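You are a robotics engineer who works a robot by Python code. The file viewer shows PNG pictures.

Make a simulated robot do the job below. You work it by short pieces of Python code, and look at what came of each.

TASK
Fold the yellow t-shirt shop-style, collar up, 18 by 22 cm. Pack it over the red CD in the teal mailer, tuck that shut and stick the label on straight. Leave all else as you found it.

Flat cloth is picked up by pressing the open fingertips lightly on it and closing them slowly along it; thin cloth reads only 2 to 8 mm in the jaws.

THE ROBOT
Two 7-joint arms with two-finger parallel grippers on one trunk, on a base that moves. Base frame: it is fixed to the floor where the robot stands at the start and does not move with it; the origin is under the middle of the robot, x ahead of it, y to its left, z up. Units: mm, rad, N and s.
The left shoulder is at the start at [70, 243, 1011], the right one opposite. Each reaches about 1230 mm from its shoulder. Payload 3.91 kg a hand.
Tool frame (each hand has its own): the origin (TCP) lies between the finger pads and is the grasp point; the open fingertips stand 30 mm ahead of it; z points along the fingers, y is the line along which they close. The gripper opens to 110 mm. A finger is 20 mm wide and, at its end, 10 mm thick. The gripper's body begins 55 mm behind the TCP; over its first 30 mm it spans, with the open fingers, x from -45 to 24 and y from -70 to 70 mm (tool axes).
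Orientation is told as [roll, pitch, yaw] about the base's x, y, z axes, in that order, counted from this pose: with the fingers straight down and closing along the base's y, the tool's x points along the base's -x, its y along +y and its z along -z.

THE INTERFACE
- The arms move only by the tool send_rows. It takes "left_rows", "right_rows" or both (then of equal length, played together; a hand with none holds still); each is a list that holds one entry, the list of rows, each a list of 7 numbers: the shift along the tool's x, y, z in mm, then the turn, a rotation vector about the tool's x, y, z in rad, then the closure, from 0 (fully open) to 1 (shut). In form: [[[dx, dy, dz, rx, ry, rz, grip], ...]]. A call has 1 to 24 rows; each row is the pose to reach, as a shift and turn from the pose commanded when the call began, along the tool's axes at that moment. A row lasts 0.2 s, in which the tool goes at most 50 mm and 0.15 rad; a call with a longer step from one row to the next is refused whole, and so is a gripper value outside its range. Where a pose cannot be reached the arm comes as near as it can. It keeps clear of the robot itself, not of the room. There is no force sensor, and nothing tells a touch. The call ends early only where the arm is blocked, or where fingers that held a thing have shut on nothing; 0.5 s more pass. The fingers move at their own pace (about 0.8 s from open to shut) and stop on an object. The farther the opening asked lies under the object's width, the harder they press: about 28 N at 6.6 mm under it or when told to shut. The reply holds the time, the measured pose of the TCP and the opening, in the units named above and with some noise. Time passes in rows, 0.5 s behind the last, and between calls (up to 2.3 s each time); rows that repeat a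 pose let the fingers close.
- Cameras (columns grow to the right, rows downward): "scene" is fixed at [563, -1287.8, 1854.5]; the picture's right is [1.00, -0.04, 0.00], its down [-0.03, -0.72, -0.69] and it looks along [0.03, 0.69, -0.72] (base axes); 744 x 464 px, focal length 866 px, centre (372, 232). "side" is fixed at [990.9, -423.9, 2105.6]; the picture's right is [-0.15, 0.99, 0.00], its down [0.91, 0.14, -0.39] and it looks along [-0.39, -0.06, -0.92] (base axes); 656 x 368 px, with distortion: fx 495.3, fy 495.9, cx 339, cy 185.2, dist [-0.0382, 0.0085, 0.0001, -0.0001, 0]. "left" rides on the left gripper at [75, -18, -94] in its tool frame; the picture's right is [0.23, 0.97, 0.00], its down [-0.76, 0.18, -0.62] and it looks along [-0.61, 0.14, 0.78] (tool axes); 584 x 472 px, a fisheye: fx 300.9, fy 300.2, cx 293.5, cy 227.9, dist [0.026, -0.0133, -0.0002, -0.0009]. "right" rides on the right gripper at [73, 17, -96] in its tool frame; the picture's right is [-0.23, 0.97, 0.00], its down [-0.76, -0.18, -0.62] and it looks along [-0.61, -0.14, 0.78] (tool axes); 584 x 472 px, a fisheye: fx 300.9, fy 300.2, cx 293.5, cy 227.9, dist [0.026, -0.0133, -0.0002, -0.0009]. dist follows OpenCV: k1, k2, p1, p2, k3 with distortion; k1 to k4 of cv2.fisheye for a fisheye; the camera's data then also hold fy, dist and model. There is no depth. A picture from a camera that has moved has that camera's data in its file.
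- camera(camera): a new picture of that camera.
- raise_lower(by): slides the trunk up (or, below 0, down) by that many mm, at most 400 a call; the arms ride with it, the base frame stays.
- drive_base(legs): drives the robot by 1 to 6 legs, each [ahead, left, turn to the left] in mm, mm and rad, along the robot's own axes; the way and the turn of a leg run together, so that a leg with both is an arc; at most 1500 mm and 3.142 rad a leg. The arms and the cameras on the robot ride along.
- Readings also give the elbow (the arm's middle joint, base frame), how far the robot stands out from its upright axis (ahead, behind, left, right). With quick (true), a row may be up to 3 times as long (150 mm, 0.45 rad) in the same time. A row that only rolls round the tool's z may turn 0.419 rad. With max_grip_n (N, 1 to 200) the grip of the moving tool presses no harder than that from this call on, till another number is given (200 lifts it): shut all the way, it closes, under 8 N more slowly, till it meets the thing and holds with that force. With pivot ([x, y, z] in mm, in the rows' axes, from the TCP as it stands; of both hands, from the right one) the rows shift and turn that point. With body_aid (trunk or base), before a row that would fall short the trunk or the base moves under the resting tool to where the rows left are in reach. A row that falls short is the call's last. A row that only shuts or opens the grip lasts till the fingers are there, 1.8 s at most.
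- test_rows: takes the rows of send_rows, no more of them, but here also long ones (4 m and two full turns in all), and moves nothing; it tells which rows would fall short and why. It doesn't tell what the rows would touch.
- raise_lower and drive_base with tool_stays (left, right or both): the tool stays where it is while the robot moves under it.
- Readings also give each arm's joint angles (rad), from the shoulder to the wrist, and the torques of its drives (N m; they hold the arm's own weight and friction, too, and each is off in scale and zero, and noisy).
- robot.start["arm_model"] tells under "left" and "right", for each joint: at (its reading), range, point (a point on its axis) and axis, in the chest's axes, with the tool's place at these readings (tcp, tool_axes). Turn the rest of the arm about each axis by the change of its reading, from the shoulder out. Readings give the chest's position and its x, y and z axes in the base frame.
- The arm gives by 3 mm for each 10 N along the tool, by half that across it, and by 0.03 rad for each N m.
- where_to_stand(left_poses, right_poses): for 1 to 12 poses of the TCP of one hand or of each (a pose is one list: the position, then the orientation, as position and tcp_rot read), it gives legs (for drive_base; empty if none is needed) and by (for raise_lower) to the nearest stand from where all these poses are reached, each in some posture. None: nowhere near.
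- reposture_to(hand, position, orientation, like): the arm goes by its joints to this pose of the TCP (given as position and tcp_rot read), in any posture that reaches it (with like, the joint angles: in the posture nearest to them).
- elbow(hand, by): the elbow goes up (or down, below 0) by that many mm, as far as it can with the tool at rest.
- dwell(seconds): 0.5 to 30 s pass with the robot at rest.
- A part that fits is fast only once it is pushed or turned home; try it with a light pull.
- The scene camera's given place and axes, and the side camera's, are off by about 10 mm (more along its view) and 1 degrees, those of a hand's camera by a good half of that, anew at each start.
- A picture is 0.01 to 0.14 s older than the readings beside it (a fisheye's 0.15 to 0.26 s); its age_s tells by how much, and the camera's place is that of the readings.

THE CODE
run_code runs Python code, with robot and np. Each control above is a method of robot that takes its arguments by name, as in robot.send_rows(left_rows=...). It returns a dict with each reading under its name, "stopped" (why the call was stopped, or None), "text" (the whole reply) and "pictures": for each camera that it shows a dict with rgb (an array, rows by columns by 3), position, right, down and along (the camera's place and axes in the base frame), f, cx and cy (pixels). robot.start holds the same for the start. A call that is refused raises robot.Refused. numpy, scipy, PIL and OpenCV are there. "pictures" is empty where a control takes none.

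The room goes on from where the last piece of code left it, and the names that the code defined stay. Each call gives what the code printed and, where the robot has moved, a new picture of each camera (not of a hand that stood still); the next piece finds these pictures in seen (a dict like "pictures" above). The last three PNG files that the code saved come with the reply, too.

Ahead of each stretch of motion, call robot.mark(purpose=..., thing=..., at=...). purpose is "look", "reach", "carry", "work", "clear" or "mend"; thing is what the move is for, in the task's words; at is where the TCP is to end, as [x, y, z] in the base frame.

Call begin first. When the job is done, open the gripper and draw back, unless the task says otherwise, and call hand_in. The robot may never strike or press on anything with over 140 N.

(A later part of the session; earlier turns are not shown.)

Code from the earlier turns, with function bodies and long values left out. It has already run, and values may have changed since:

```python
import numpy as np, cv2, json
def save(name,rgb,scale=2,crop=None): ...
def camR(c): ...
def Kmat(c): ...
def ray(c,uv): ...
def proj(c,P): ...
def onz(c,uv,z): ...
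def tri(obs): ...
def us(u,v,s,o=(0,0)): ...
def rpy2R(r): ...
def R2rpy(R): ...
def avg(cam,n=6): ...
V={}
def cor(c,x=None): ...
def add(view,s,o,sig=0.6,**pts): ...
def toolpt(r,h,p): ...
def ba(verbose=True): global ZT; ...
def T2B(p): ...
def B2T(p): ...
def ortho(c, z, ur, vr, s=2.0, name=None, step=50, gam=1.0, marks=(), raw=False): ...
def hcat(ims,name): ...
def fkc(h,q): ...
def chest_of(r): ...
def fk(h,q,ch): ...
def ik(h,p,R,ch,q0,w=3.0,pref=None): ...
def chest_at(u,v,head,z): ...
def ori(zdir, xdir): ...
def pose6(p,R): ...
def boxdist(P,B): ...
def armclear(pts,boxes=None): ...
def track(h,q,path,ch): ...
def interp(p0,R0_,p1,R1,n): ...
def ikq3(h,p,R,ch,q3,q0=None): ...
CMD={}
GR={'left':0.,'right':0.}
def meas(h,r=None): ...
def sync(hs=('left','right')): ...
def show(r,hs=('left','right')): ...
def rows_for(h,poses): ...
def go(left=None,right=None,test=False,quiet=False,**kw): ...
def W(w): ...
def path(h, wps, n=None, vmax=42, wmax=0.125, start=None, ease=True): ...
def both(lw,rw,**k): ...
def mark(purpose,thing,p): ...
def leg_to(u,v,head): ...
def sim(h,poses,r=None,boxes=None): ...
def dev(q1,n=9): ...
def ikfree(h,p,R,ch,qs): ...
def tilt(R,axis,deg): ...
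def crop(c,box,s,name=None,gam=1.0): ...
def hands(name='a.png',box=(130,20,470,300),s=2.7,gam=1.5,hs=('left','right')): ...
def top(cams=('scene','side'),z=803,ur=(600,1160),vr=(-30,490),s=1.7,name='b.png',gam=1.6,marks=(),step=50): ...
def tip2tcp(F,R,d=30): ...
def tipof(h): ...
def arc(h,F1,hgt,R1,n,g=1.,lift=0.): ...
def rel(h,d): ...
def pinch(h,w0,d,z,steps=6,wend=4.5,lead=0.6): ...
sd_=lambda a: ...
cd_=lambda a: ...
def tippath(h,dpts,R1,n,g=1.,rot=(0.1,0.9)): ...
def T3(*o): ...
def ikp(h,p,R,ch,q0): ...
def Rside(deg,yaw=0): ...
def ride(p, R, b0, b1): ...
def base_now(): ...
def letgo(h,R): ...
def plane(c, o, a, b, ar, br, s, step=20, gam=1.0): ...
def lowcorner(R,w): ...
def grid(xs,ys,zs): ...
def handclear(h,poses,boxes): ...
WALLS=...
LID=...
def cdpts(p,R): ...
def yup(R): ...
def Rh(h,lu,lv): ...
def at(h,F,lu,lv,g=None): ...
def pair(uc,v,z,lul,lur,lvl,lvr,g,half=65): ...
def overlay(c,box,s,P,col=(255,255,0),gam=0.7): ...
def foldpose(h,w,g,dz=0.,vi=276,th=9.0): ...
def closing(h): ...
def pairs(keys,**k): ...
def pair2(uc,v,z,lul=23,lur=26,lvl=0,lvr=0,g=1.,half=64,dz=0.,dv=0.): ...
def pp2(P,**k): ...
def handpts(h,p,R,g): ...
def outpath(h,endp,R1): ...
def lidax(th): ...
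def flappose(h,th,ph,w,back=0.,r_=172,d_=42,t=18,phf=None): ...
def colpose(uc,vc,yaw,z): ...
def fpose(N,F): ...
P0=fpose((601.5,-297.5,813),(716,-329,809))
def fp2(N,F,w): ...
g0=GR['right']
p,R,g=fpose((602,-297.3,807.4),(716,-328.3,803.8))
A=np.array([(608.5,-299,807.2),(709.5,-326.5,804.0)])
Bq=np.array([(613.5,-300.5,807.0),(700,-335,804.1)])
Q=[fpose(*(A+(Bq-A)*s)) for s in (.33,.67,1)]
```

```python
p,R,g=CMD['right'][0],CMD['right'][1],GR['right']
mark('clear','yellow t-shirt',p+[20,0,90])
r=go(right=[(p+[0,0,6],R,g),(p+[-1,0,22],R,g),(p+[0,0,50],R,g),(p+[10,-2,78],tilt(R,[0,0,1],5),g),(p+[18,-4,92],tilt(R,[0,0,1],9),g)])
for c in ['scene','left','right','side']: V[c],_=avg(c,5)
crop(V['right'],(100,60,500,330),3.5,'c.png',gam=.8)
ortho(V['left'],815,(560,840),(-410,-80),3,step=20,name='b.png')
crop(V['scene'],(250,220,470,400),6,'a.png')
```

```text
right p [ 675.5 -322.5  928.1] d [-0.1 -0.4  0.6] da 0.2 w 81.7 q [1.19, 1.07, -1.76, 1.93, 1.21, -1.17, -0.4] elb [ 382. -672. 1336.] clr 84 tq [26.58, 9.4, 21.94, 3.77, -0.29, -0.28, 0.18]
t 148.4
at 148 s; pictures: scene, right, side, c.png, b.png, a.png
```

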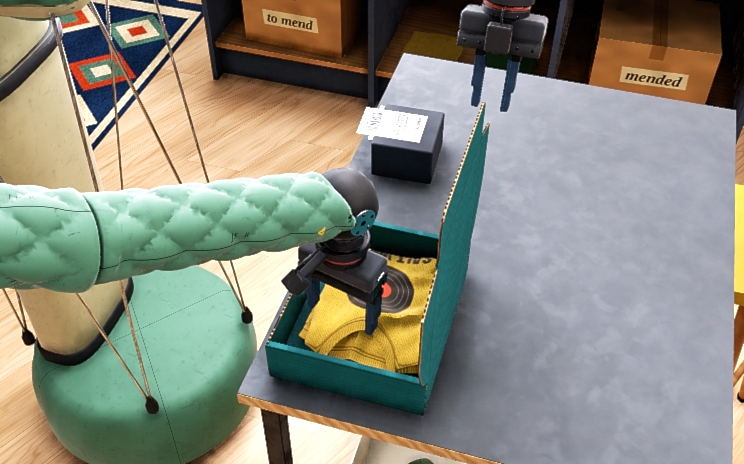

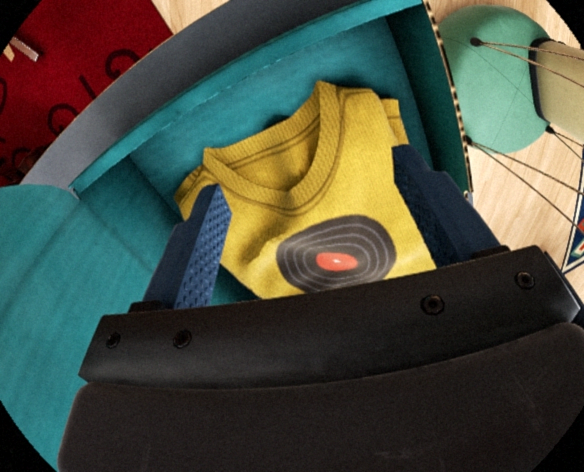

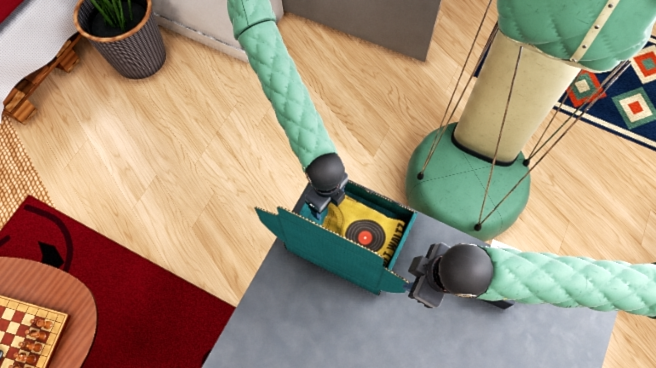

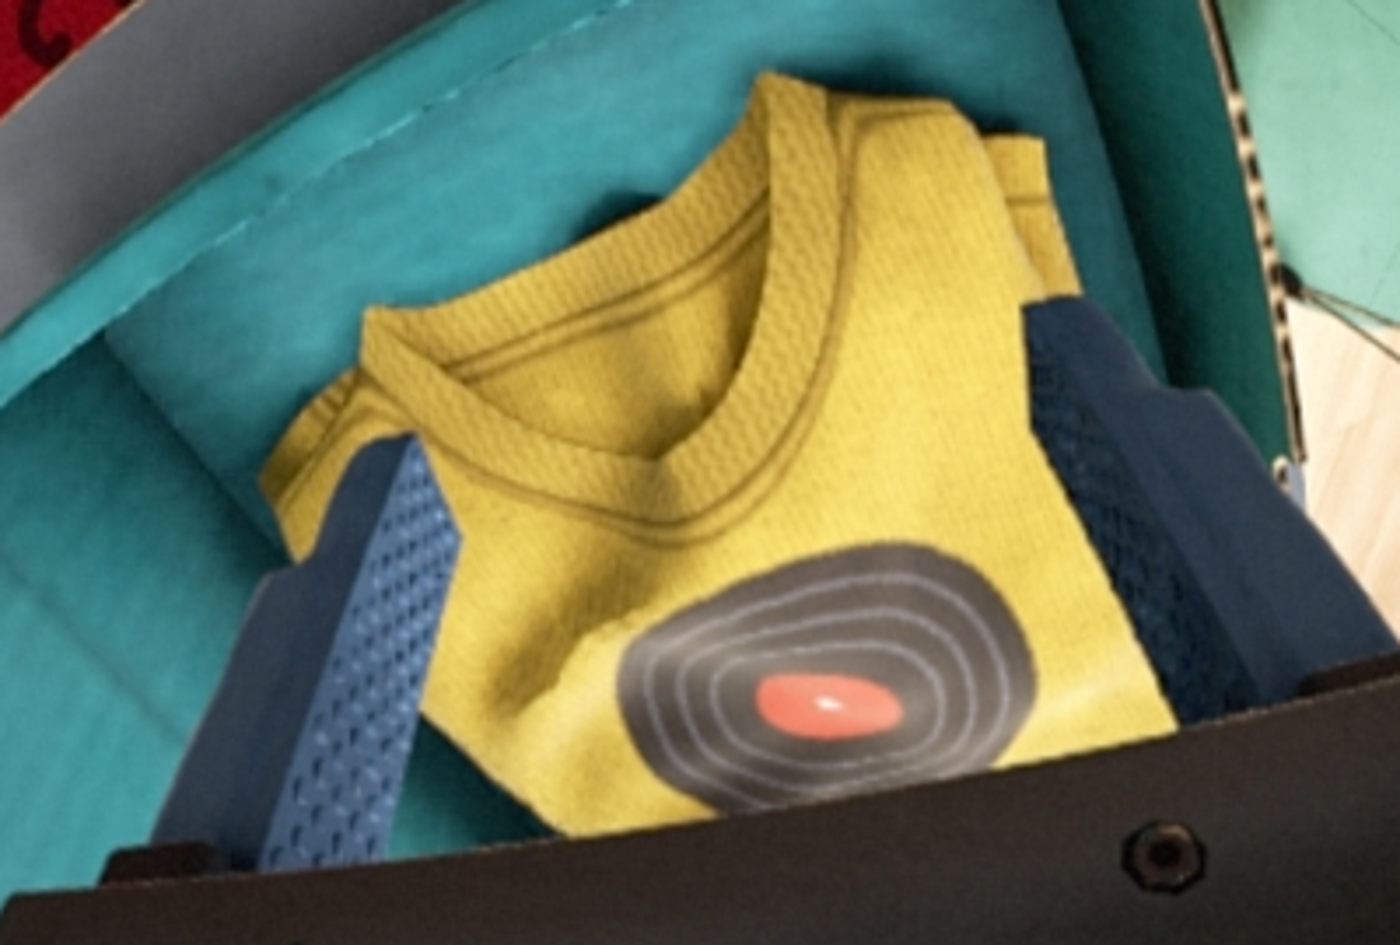

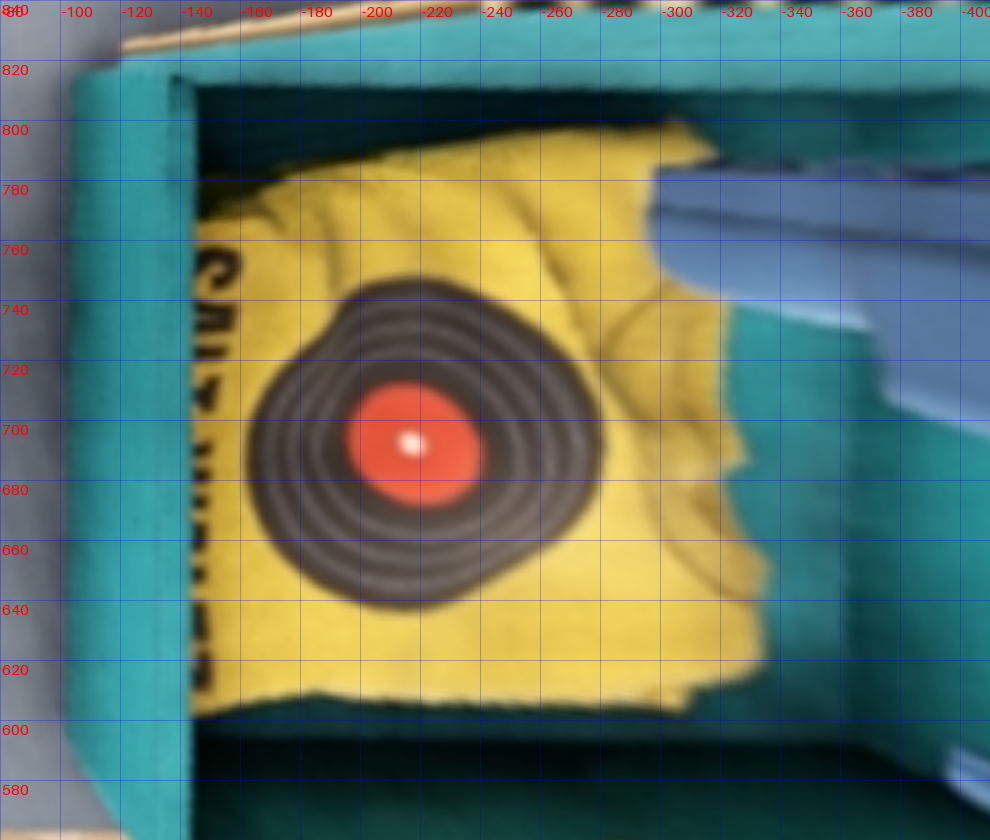

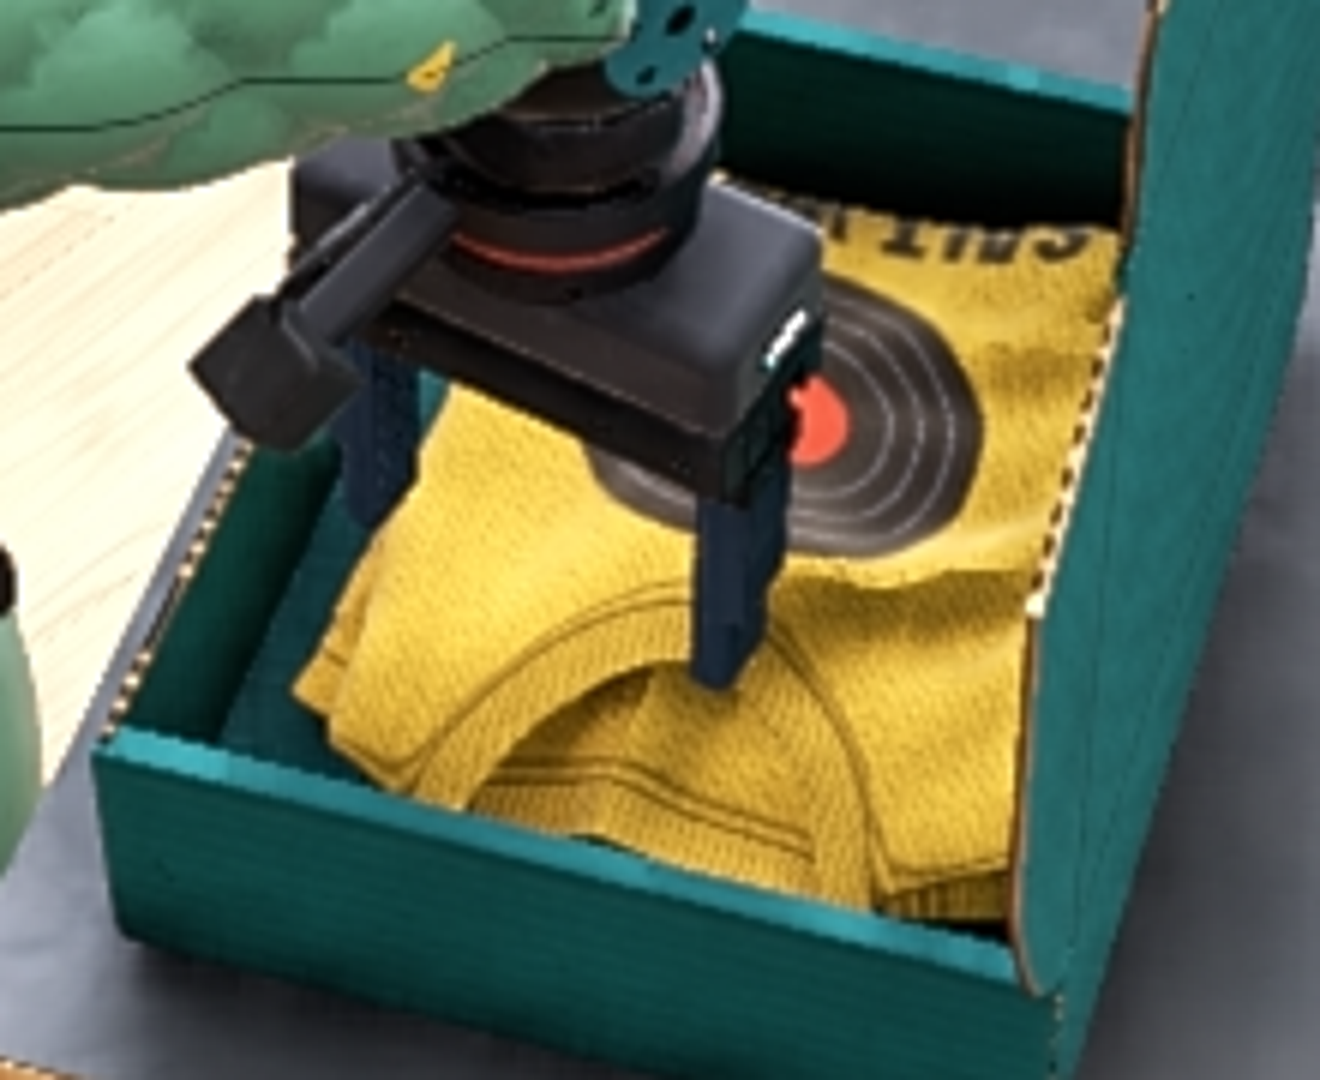

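```python
def po(c,uv,z,ur=(560,840),vr=(-410,-80),s=3):
    # pixel of an ortho picture -> raw pixel
    P=T2B([ur[1]-uv[1]/s,vr[1]-uv[0]/s,z]); return tuple(proj(cor(V[c]),P[None])[0])
def TT(*o):
    P,e=tri([(cor(V[c]),uv) for c,uv in o]); return B2T(P).round(1),e
sc=lambda uv:('scene',us(*uv,6,(250,220))); rc=lambda uv:('right',us(*uv,3.5,(100,60))); lc=lambda uv:('left',po('left',uv,815))
M={}
M['hemN']=TT(sc((292,690)),rc((1046,138)),lc((686,710)))
M['hemF']=TT(rc((258,478)),lc((680,120)))
M['colN']=TT(rc((768,72)),lc((772,570)))
M['colF']=TT(rc((366,308)),sc((850,935)))
M['shN']=TT(rc((955,104)),sc((332,742)),lc((765,660)))
M['dot']=TT(rc((826,704)),lc((412,443)))
for k in M: print(k,M[k])
hcat([ortho(V['side'],830,(570,740),(-380,-100),3,step=20,gam=.6),ortho(V['scene'],830,(570,820),(-380,-80),3,step=20,gam=.7)],'a.png')
```

```text
hemN (array([ 600.7, -309.6,  813.6]), [1.3, 2.3, 1.9])
hemF (array([ 799. , -312.8,  807. ]), [1.2, 1.2])
colN (array([ 647.2, -342.3,  809.7]), [0.8, 0.8])
colF (array([ 750.3, -333.4,  799.4]), [0.5, 0.5])
shN (array([ 619.1, -327.6,  822.1]), [3.9, 2.2, 4.2])
dot (array([ 696.7, -203. ,  836. ]), [1.7, 1.7])
at 148 s; pictures: a.png
```

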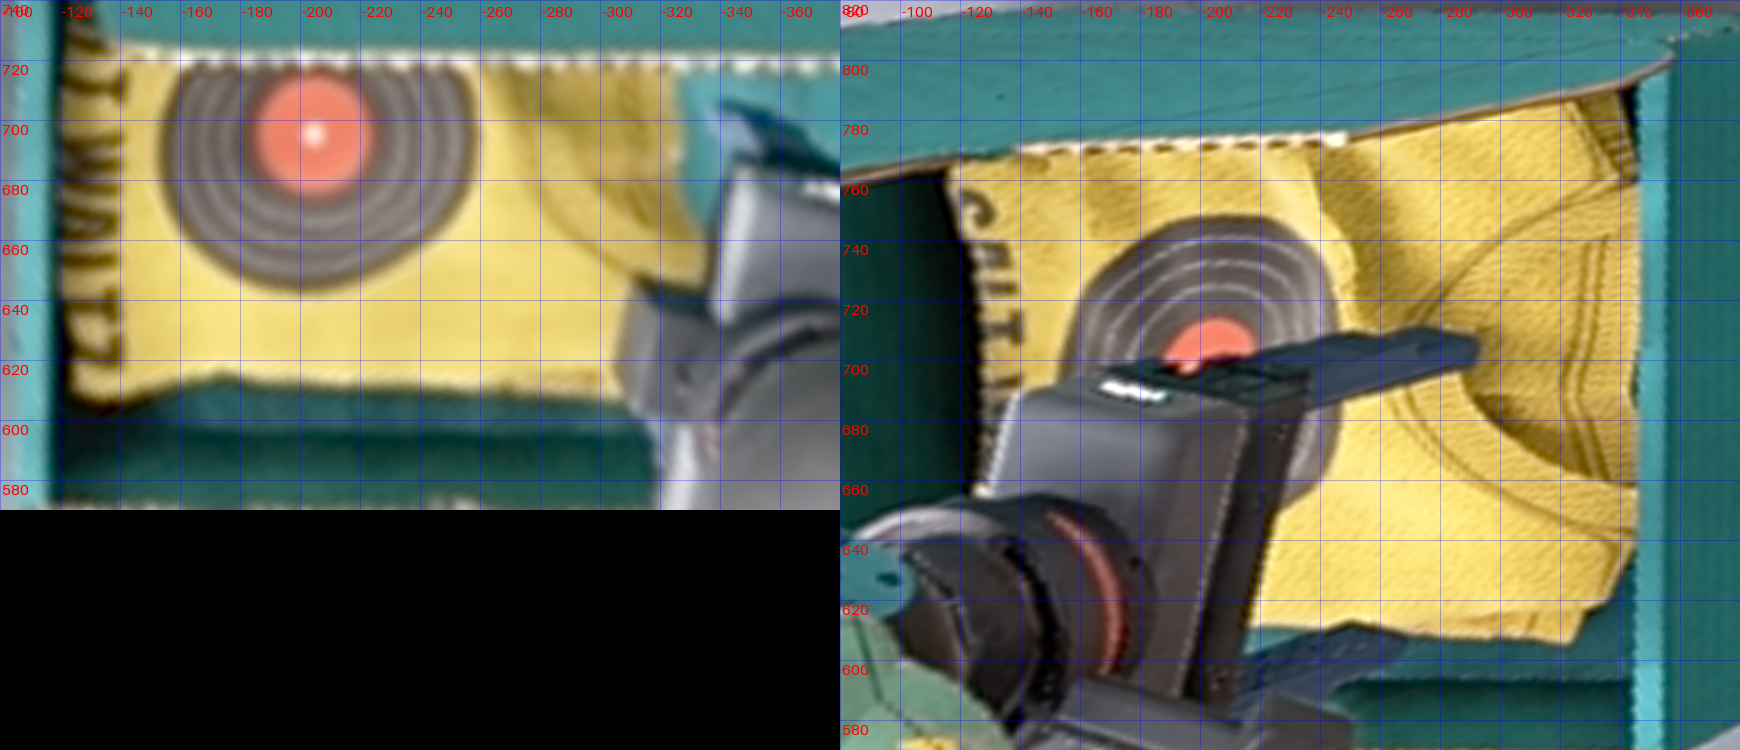

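```python
def cp(uc,vc,z,w,yaw=0): p,R,g=colpose(uc,vc,yaw,z); return (p,R,W(w))
pr=path('right',[cp(695,-280,868,96,-2),cp(699,-272,842,96),cp(699,-272,828,96)],vmax=28)
print(len(pr),handclear('right',pr,WALLS+LID))
mark('reach','yellow t-shirt',pr[-1][0])
r=go(right=pr)
for c in ['scene','left','right']: V[c],_=avg(c,5)
crop(V['right'],(100,60,500,330),3.5,'c.png',gam=.8)
ortho(V['left'],815,(560,840),(-410,-80),3,step=20,name='b.png')
```

```text
5 [45, 47, 49, 47, 47]
right p [ 699.2 -272.2  858. ] d [ 0.2 -0.2 -0. ] da 0.2 w 95.7 q [1.14, 0.93, -1.8, 1.82, 1.13, -1.09, -0.54] elb [ 432. -626. 1296.] clr 65 tq [29.56, 8.81, 22.07, 3.16, -0.14, -0.13, 0.09]
t 149.9
at 150 s; pictures: scene, right, side, c.png, b.png
```

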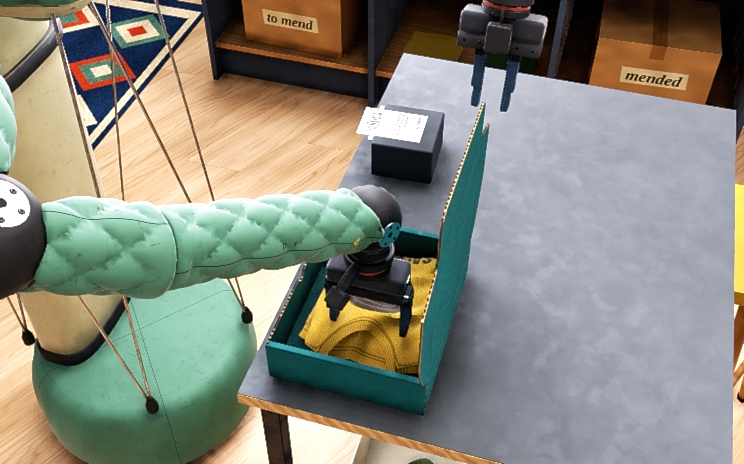

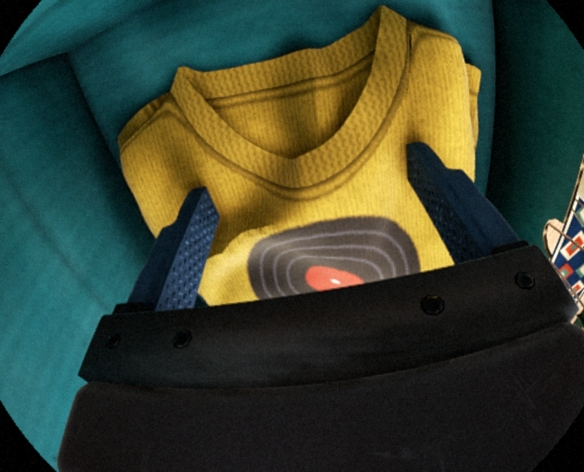

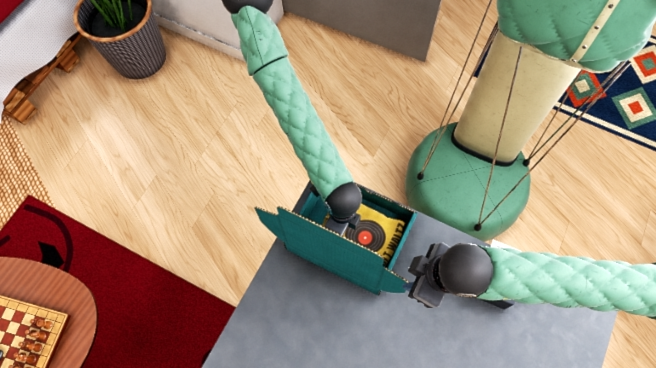

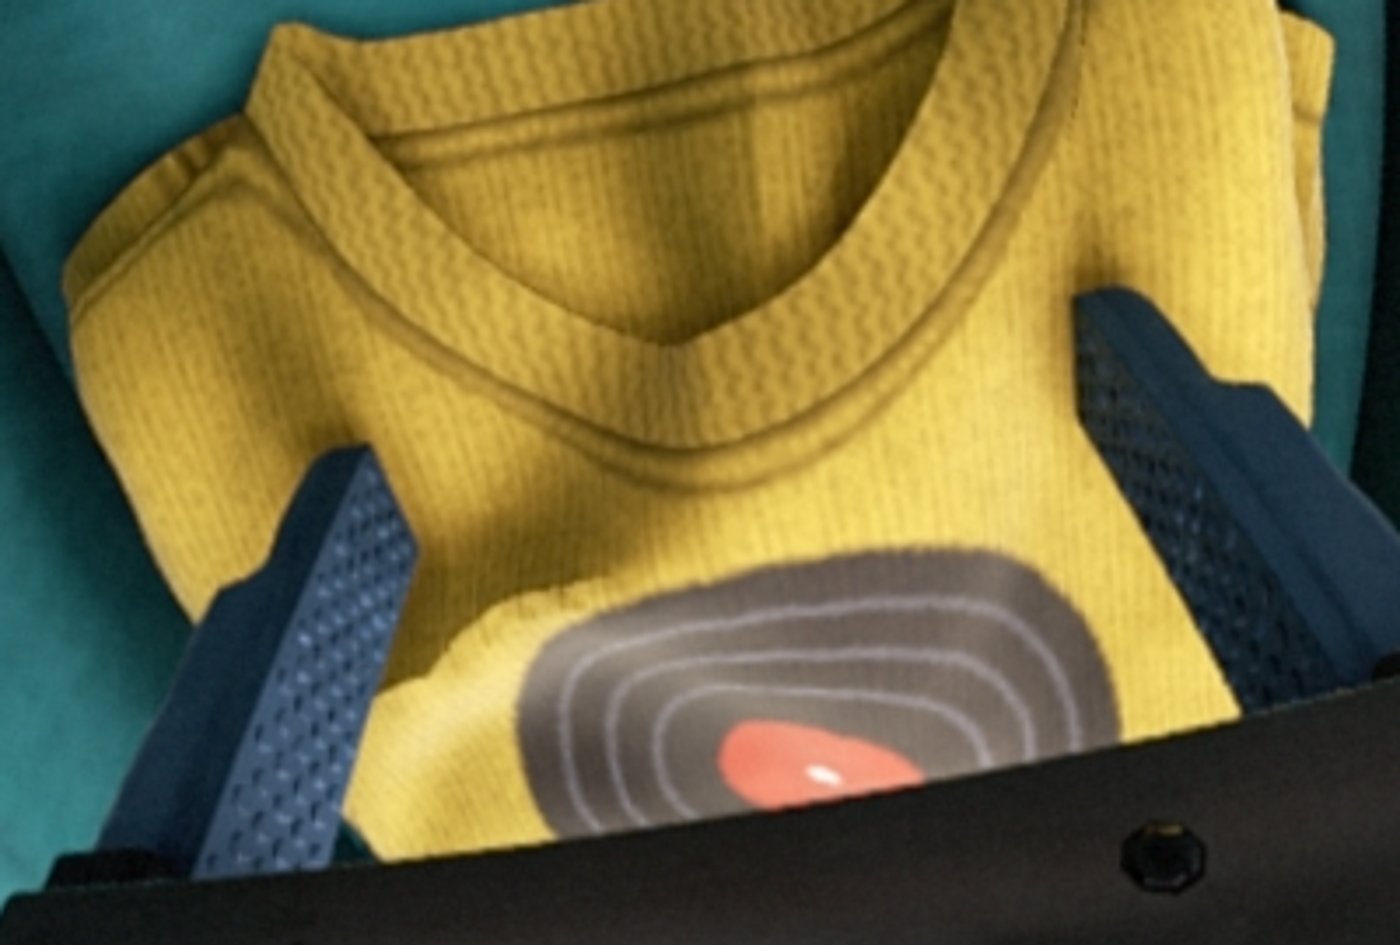

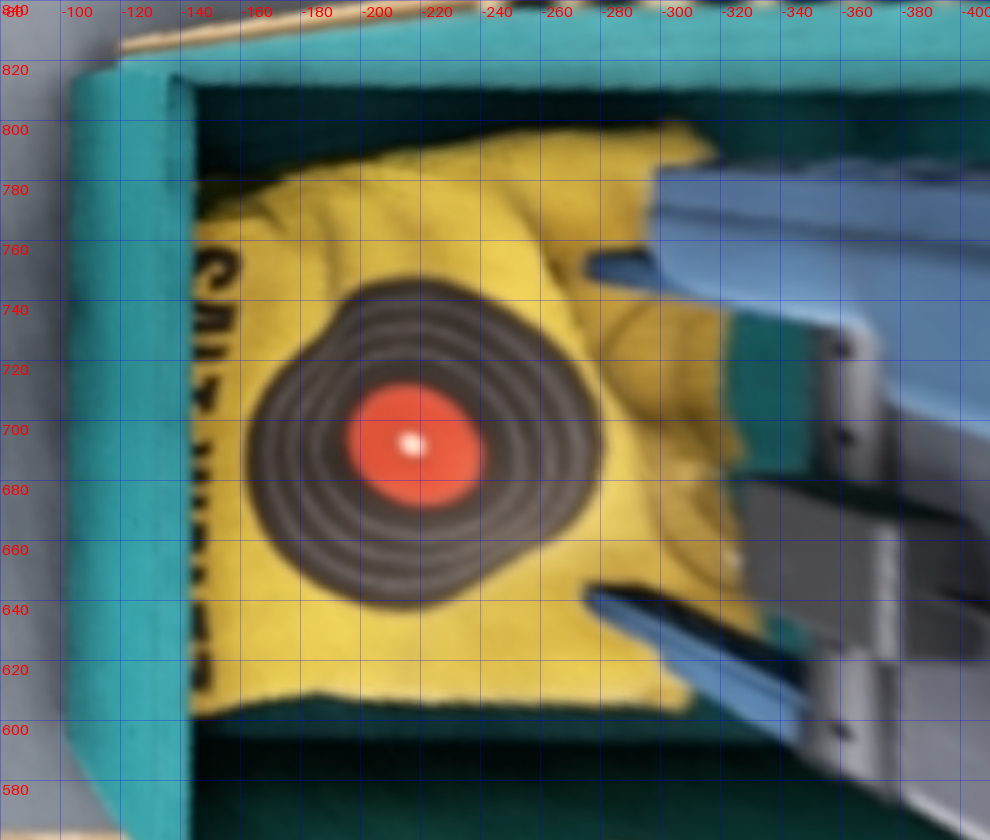

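```python
mark('work','yellow t-shirt',cp(699,-286,823,80)[0])
z=824.5
while True:
    r=go(right=[cp(699,-272,z,96)],quiet=True); d=meas('right')[0]-CMD['right'][0]; print(z,d,r['right_joint torques'])
    if d[2]>0.6 or z<818: break
    z-=2
for c in ['left','right']: V[c],_=avg(c,5)
crop(V['right'],(100,0,500,310),3.5,'c.png',gam=.8)
```

```text
824.5 [ 0.2 -0.2  0.2] [29.15, 9.08, 21.89, 3.25, -0.4, -0.19, 0.16]
822.5 [-0.  -0.4  0.7] [29.37, 9.51, 21.81, 2.78, -0.23, -0.15, 0.15]
at 151 s; pictures: scene, right, side, c.png
```

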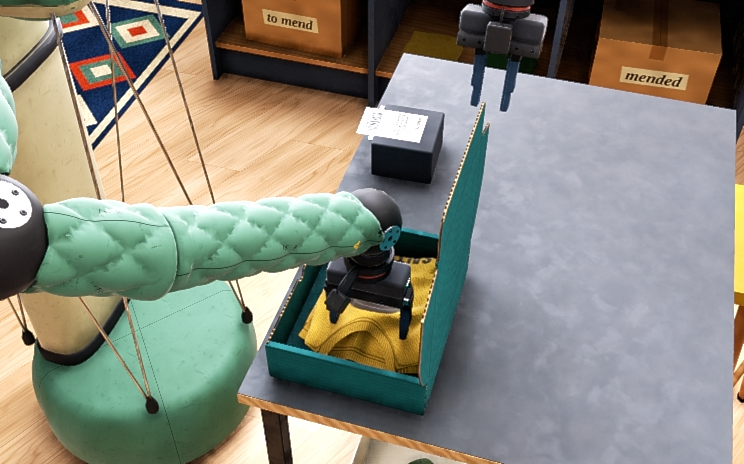

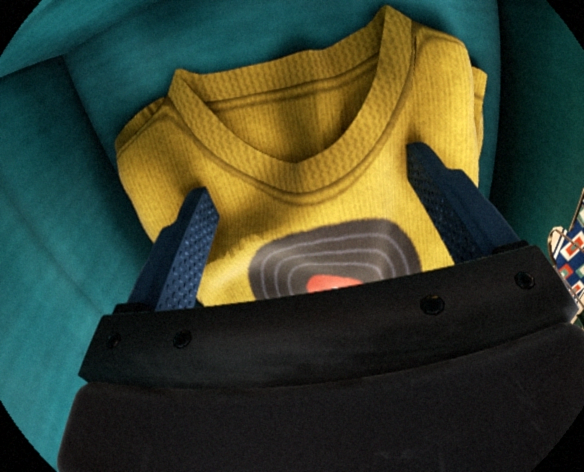

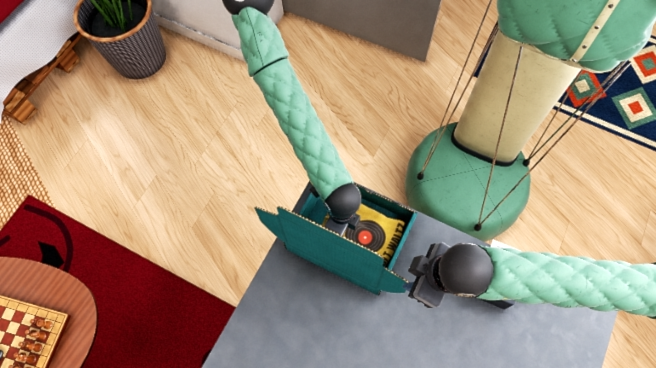

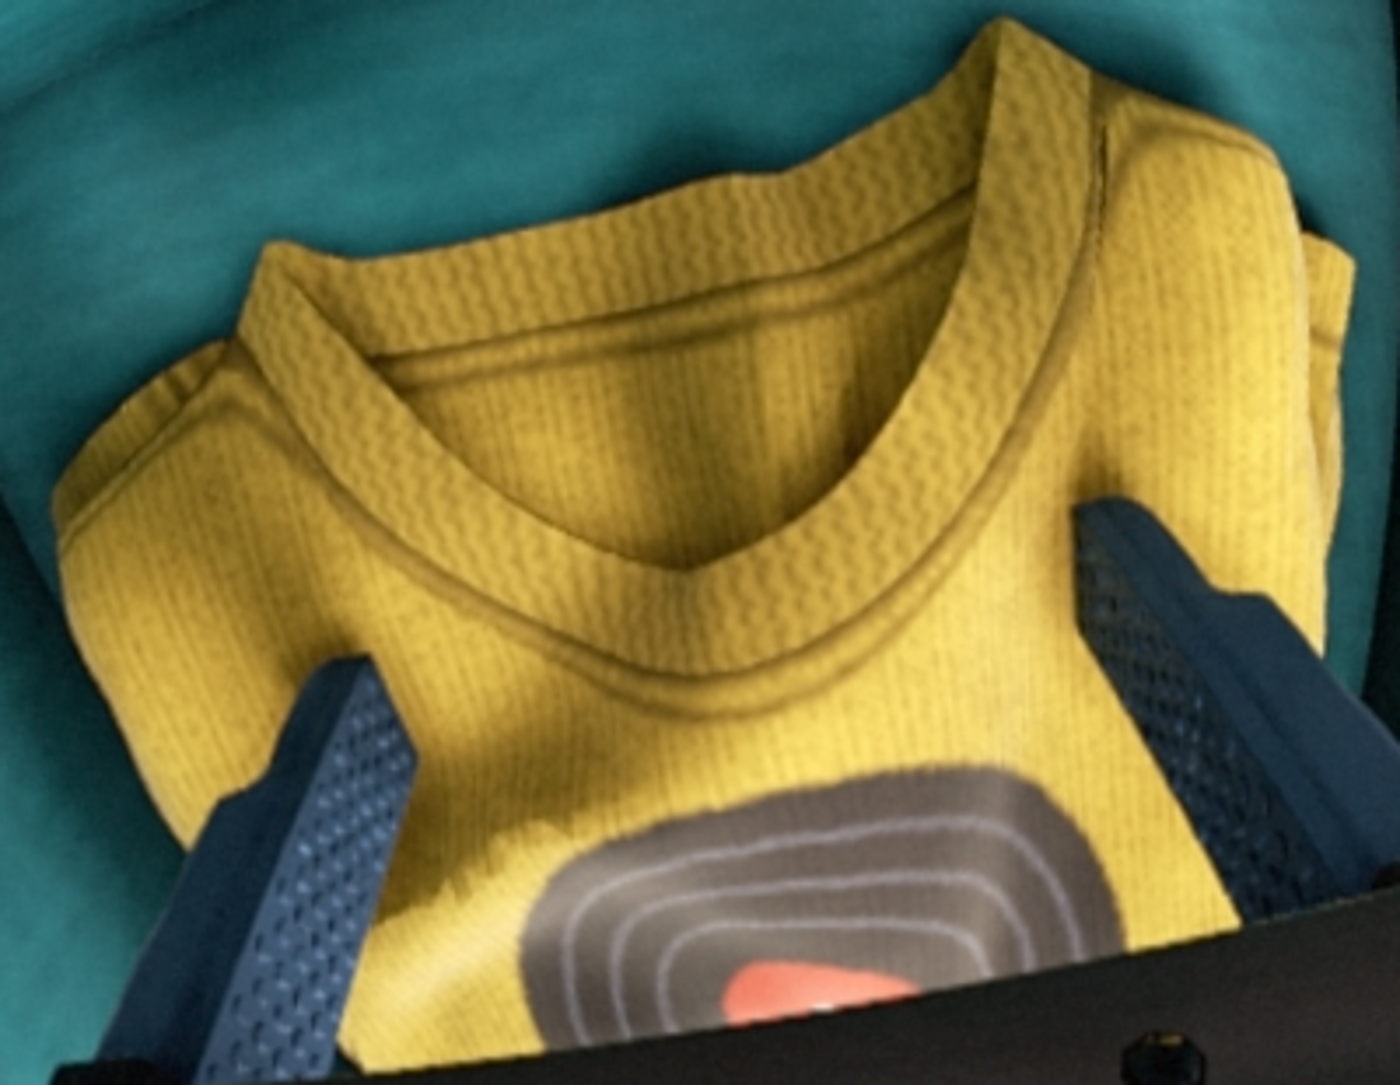

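```python
r=go(right=[cp(699,-272.3,821.2,96),cp(699,-276,821.2,96),cp(699,-281,821.2,96),cp(699,-285,821.2,96)])
V['left1']=V['left']
for c in ['left','right','side']: V[c],_=avg(c,5)
hcat([ortho(V['left1'],815,(560,840),(-410,-80),2.5,step=20),ortho(V['left'],815,(560,840),(-410,-80),2.5,step=20)],'b.png')
crop(V['right'],(100,0,500,310),3,'c.png',gam=.8)
ortho(V['side'],825,(570,760),(-300,-90),4,step=20,gam=.6,name='a.png')
```

```text
right p [ 699.1 -285.   851.7] d [0.1 0.  0.5] da 0.1 w 95.7 q [1.13, 0.94, -1.8, 1.8, 1.13, -1.08, -0.56] elb [ 426. -630. 1295.] clr 65 tq [29.52, 10.11, 21.09, 3.12, -0.46, -0.24, 0.16]
t 152.3
at 152 s; pictures: scene, right, side, b.png, c.png, a.png
```

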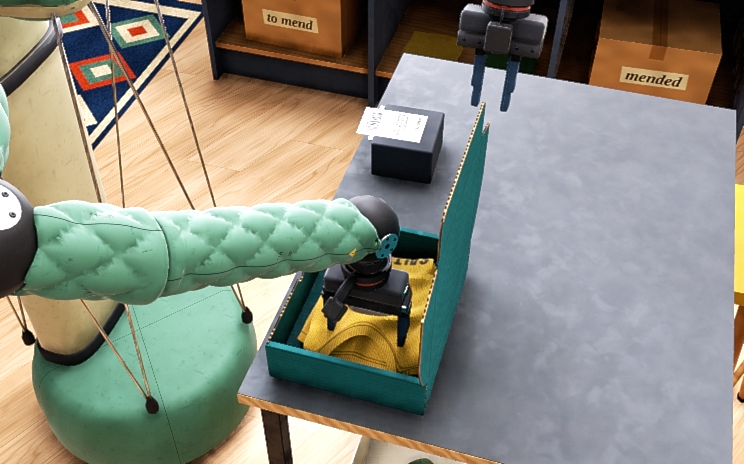

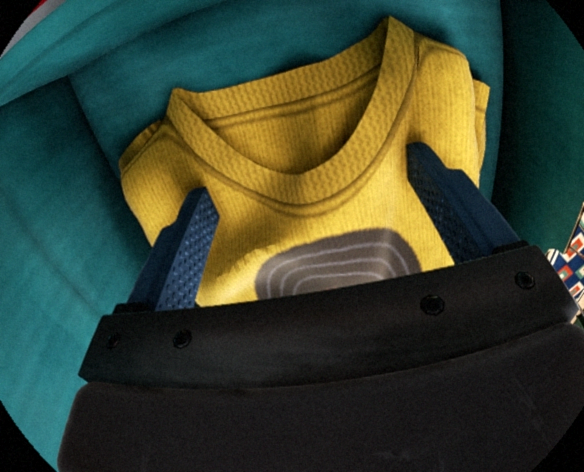

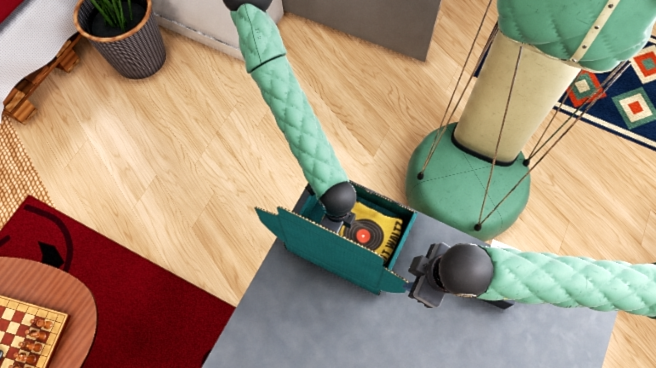

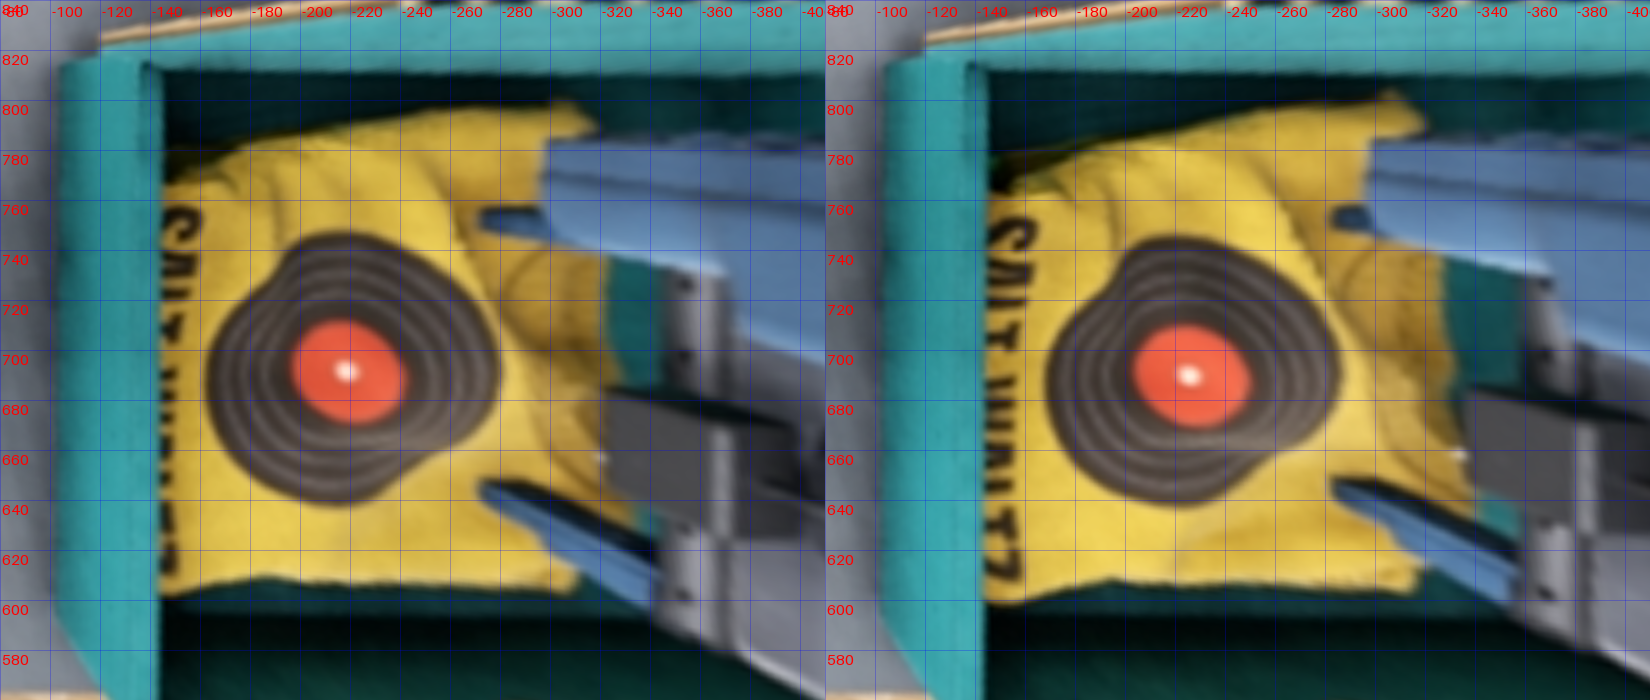

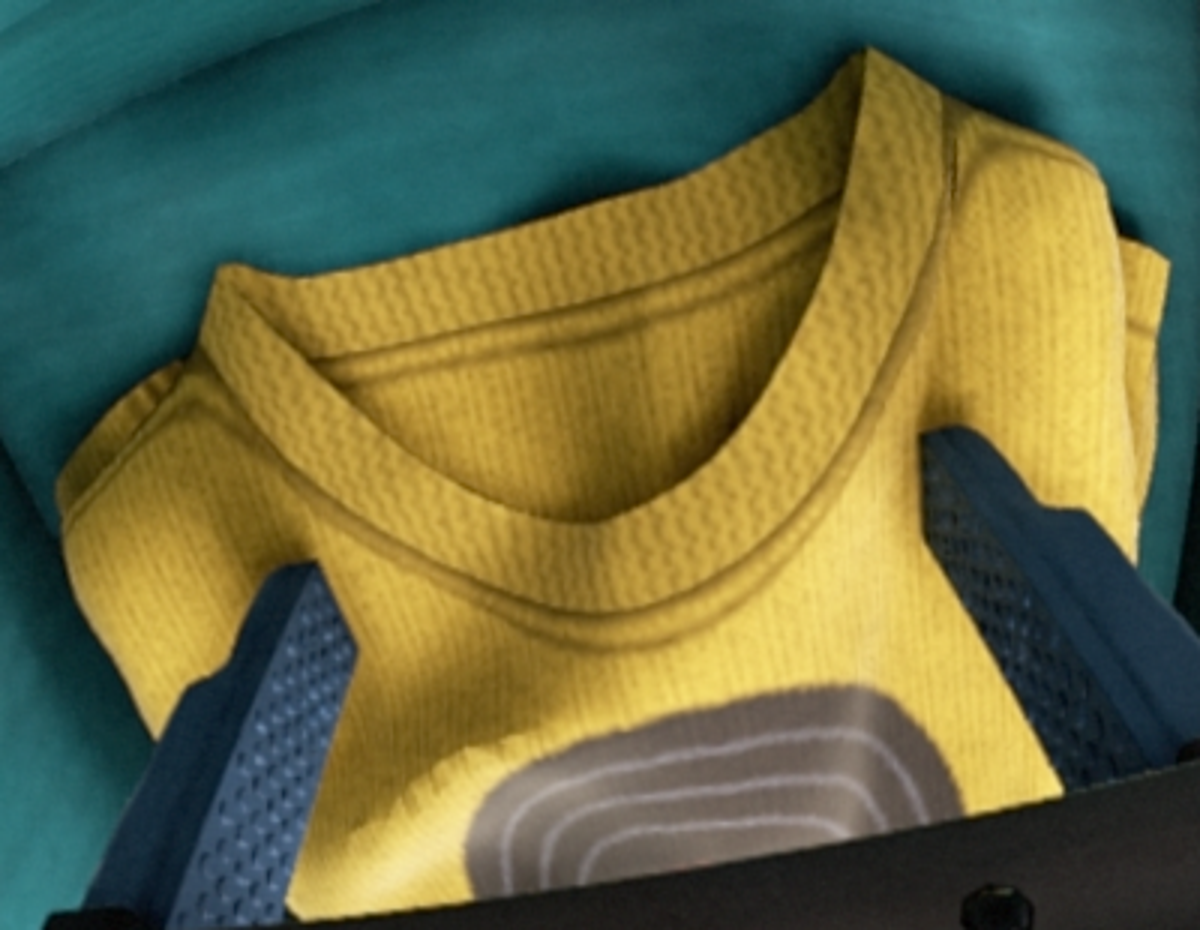

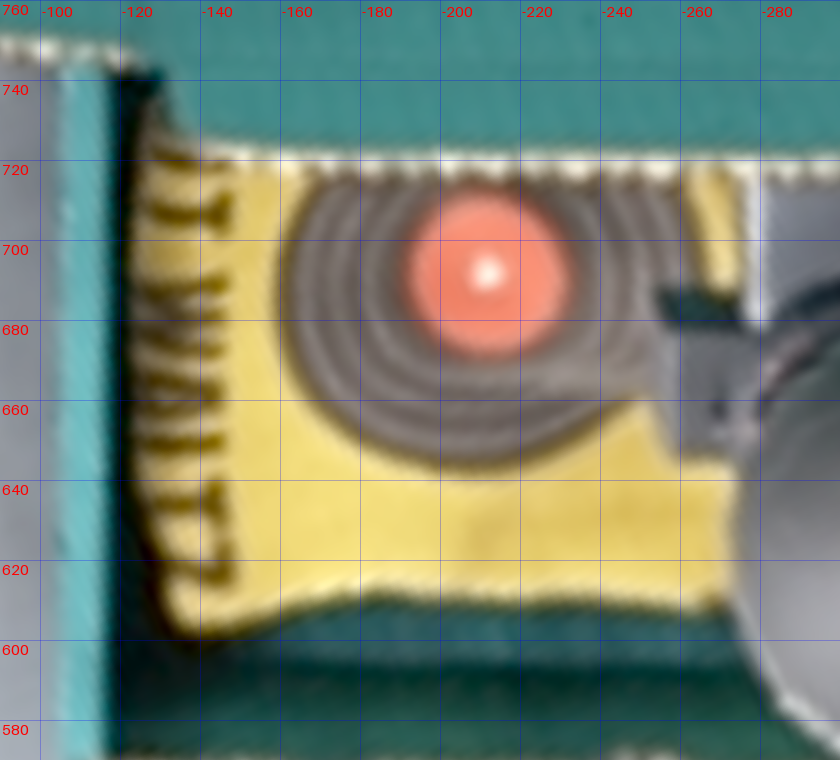

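```python
def fq(N,F): p,R,g=fpose(N,F); return (p,R,GR['right'])
r=go(right=[fq((646,-285,820.8),(752,-285,818.2))])
V['right'],_=avg('right',5)
crop(V['right'],(100,0,500,310),3,'c.png',gam=.8)
```

```text
right p [ 699.7 -285.2  850.2] d [-0.  -0.2  0.7] da 0.3 w 95.7 q [1.13, 0.94, -1.8, 1.79, 1.16, -1.09, -0.58] elb [ 427. -629. 1295.] clr 60 tq [29.62, 10.08, 20.85, 3.23, -0.17, -0.31, 0.1]
t 153.0
at 153 s; pictures: scene, side, c.png
```

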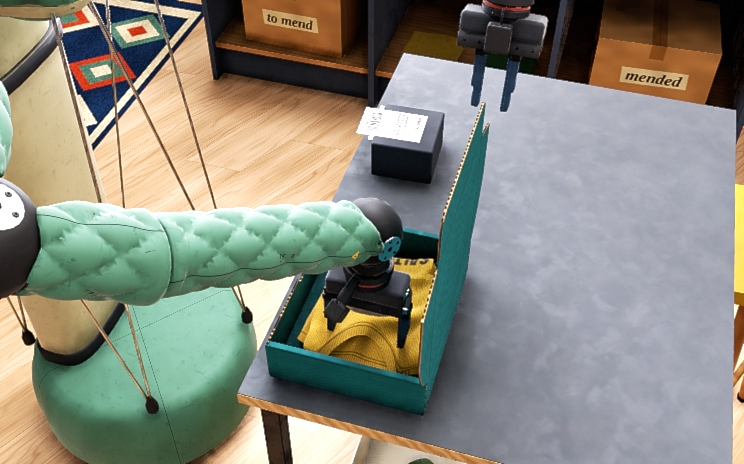

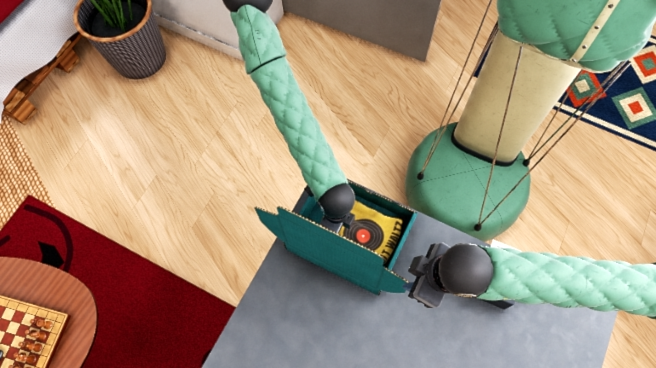

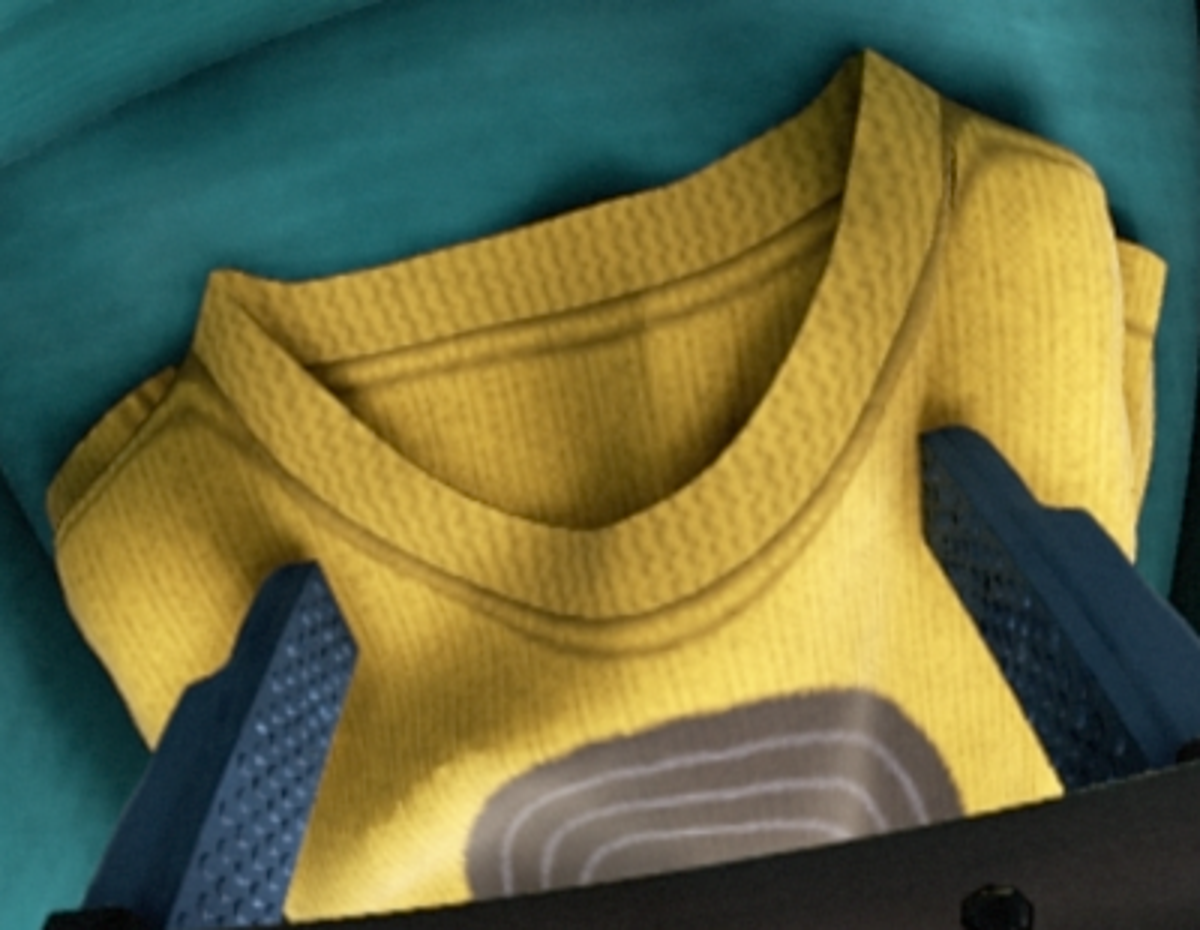

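```python
A=np.array([(646,-285,819.6),(752,-285,816.0)]);Bq=np.array([(651,-293,819.6),(738,-295,816.2)])
r=go(right=[fq(*A)]+[fpose(*(A+(Bq-A)*s)) for s in (.25,.5,.75,1)])
V['left1']=V['left']
for c in ['left','right','side']: V[c],_=avg(c,5)
hcat([ortho(V['left1'],815,(560,840),(-410,-80),2.5,step=20),ortho(V['left'],815,(560,840),(-410,-80),2.5,step=20)],'b.png')
crop(V['right'],(100,0,500,310),3,'c.png',gam=.8)
ortho(V['side'],825,(570,760),(-300,-90),4,step=20,gam=.6,name='a.png')
```

```text
right p [ 695.7 -293.8  848.1] d [0.  0.2 0.2] da 0.6 w 75.4 q [1.13, 0.95, -1.79, 1.79, 1.18, -1.09, -0.58] elb [ 423. -634. 1295.] clr 62 tq [27.65, 10.06, 19.46, 3.19, -0.34, -0.57, 0.15]
t 154.2
at 155 s; pictures: scene, right, side, b.png, c.png, a.png
```

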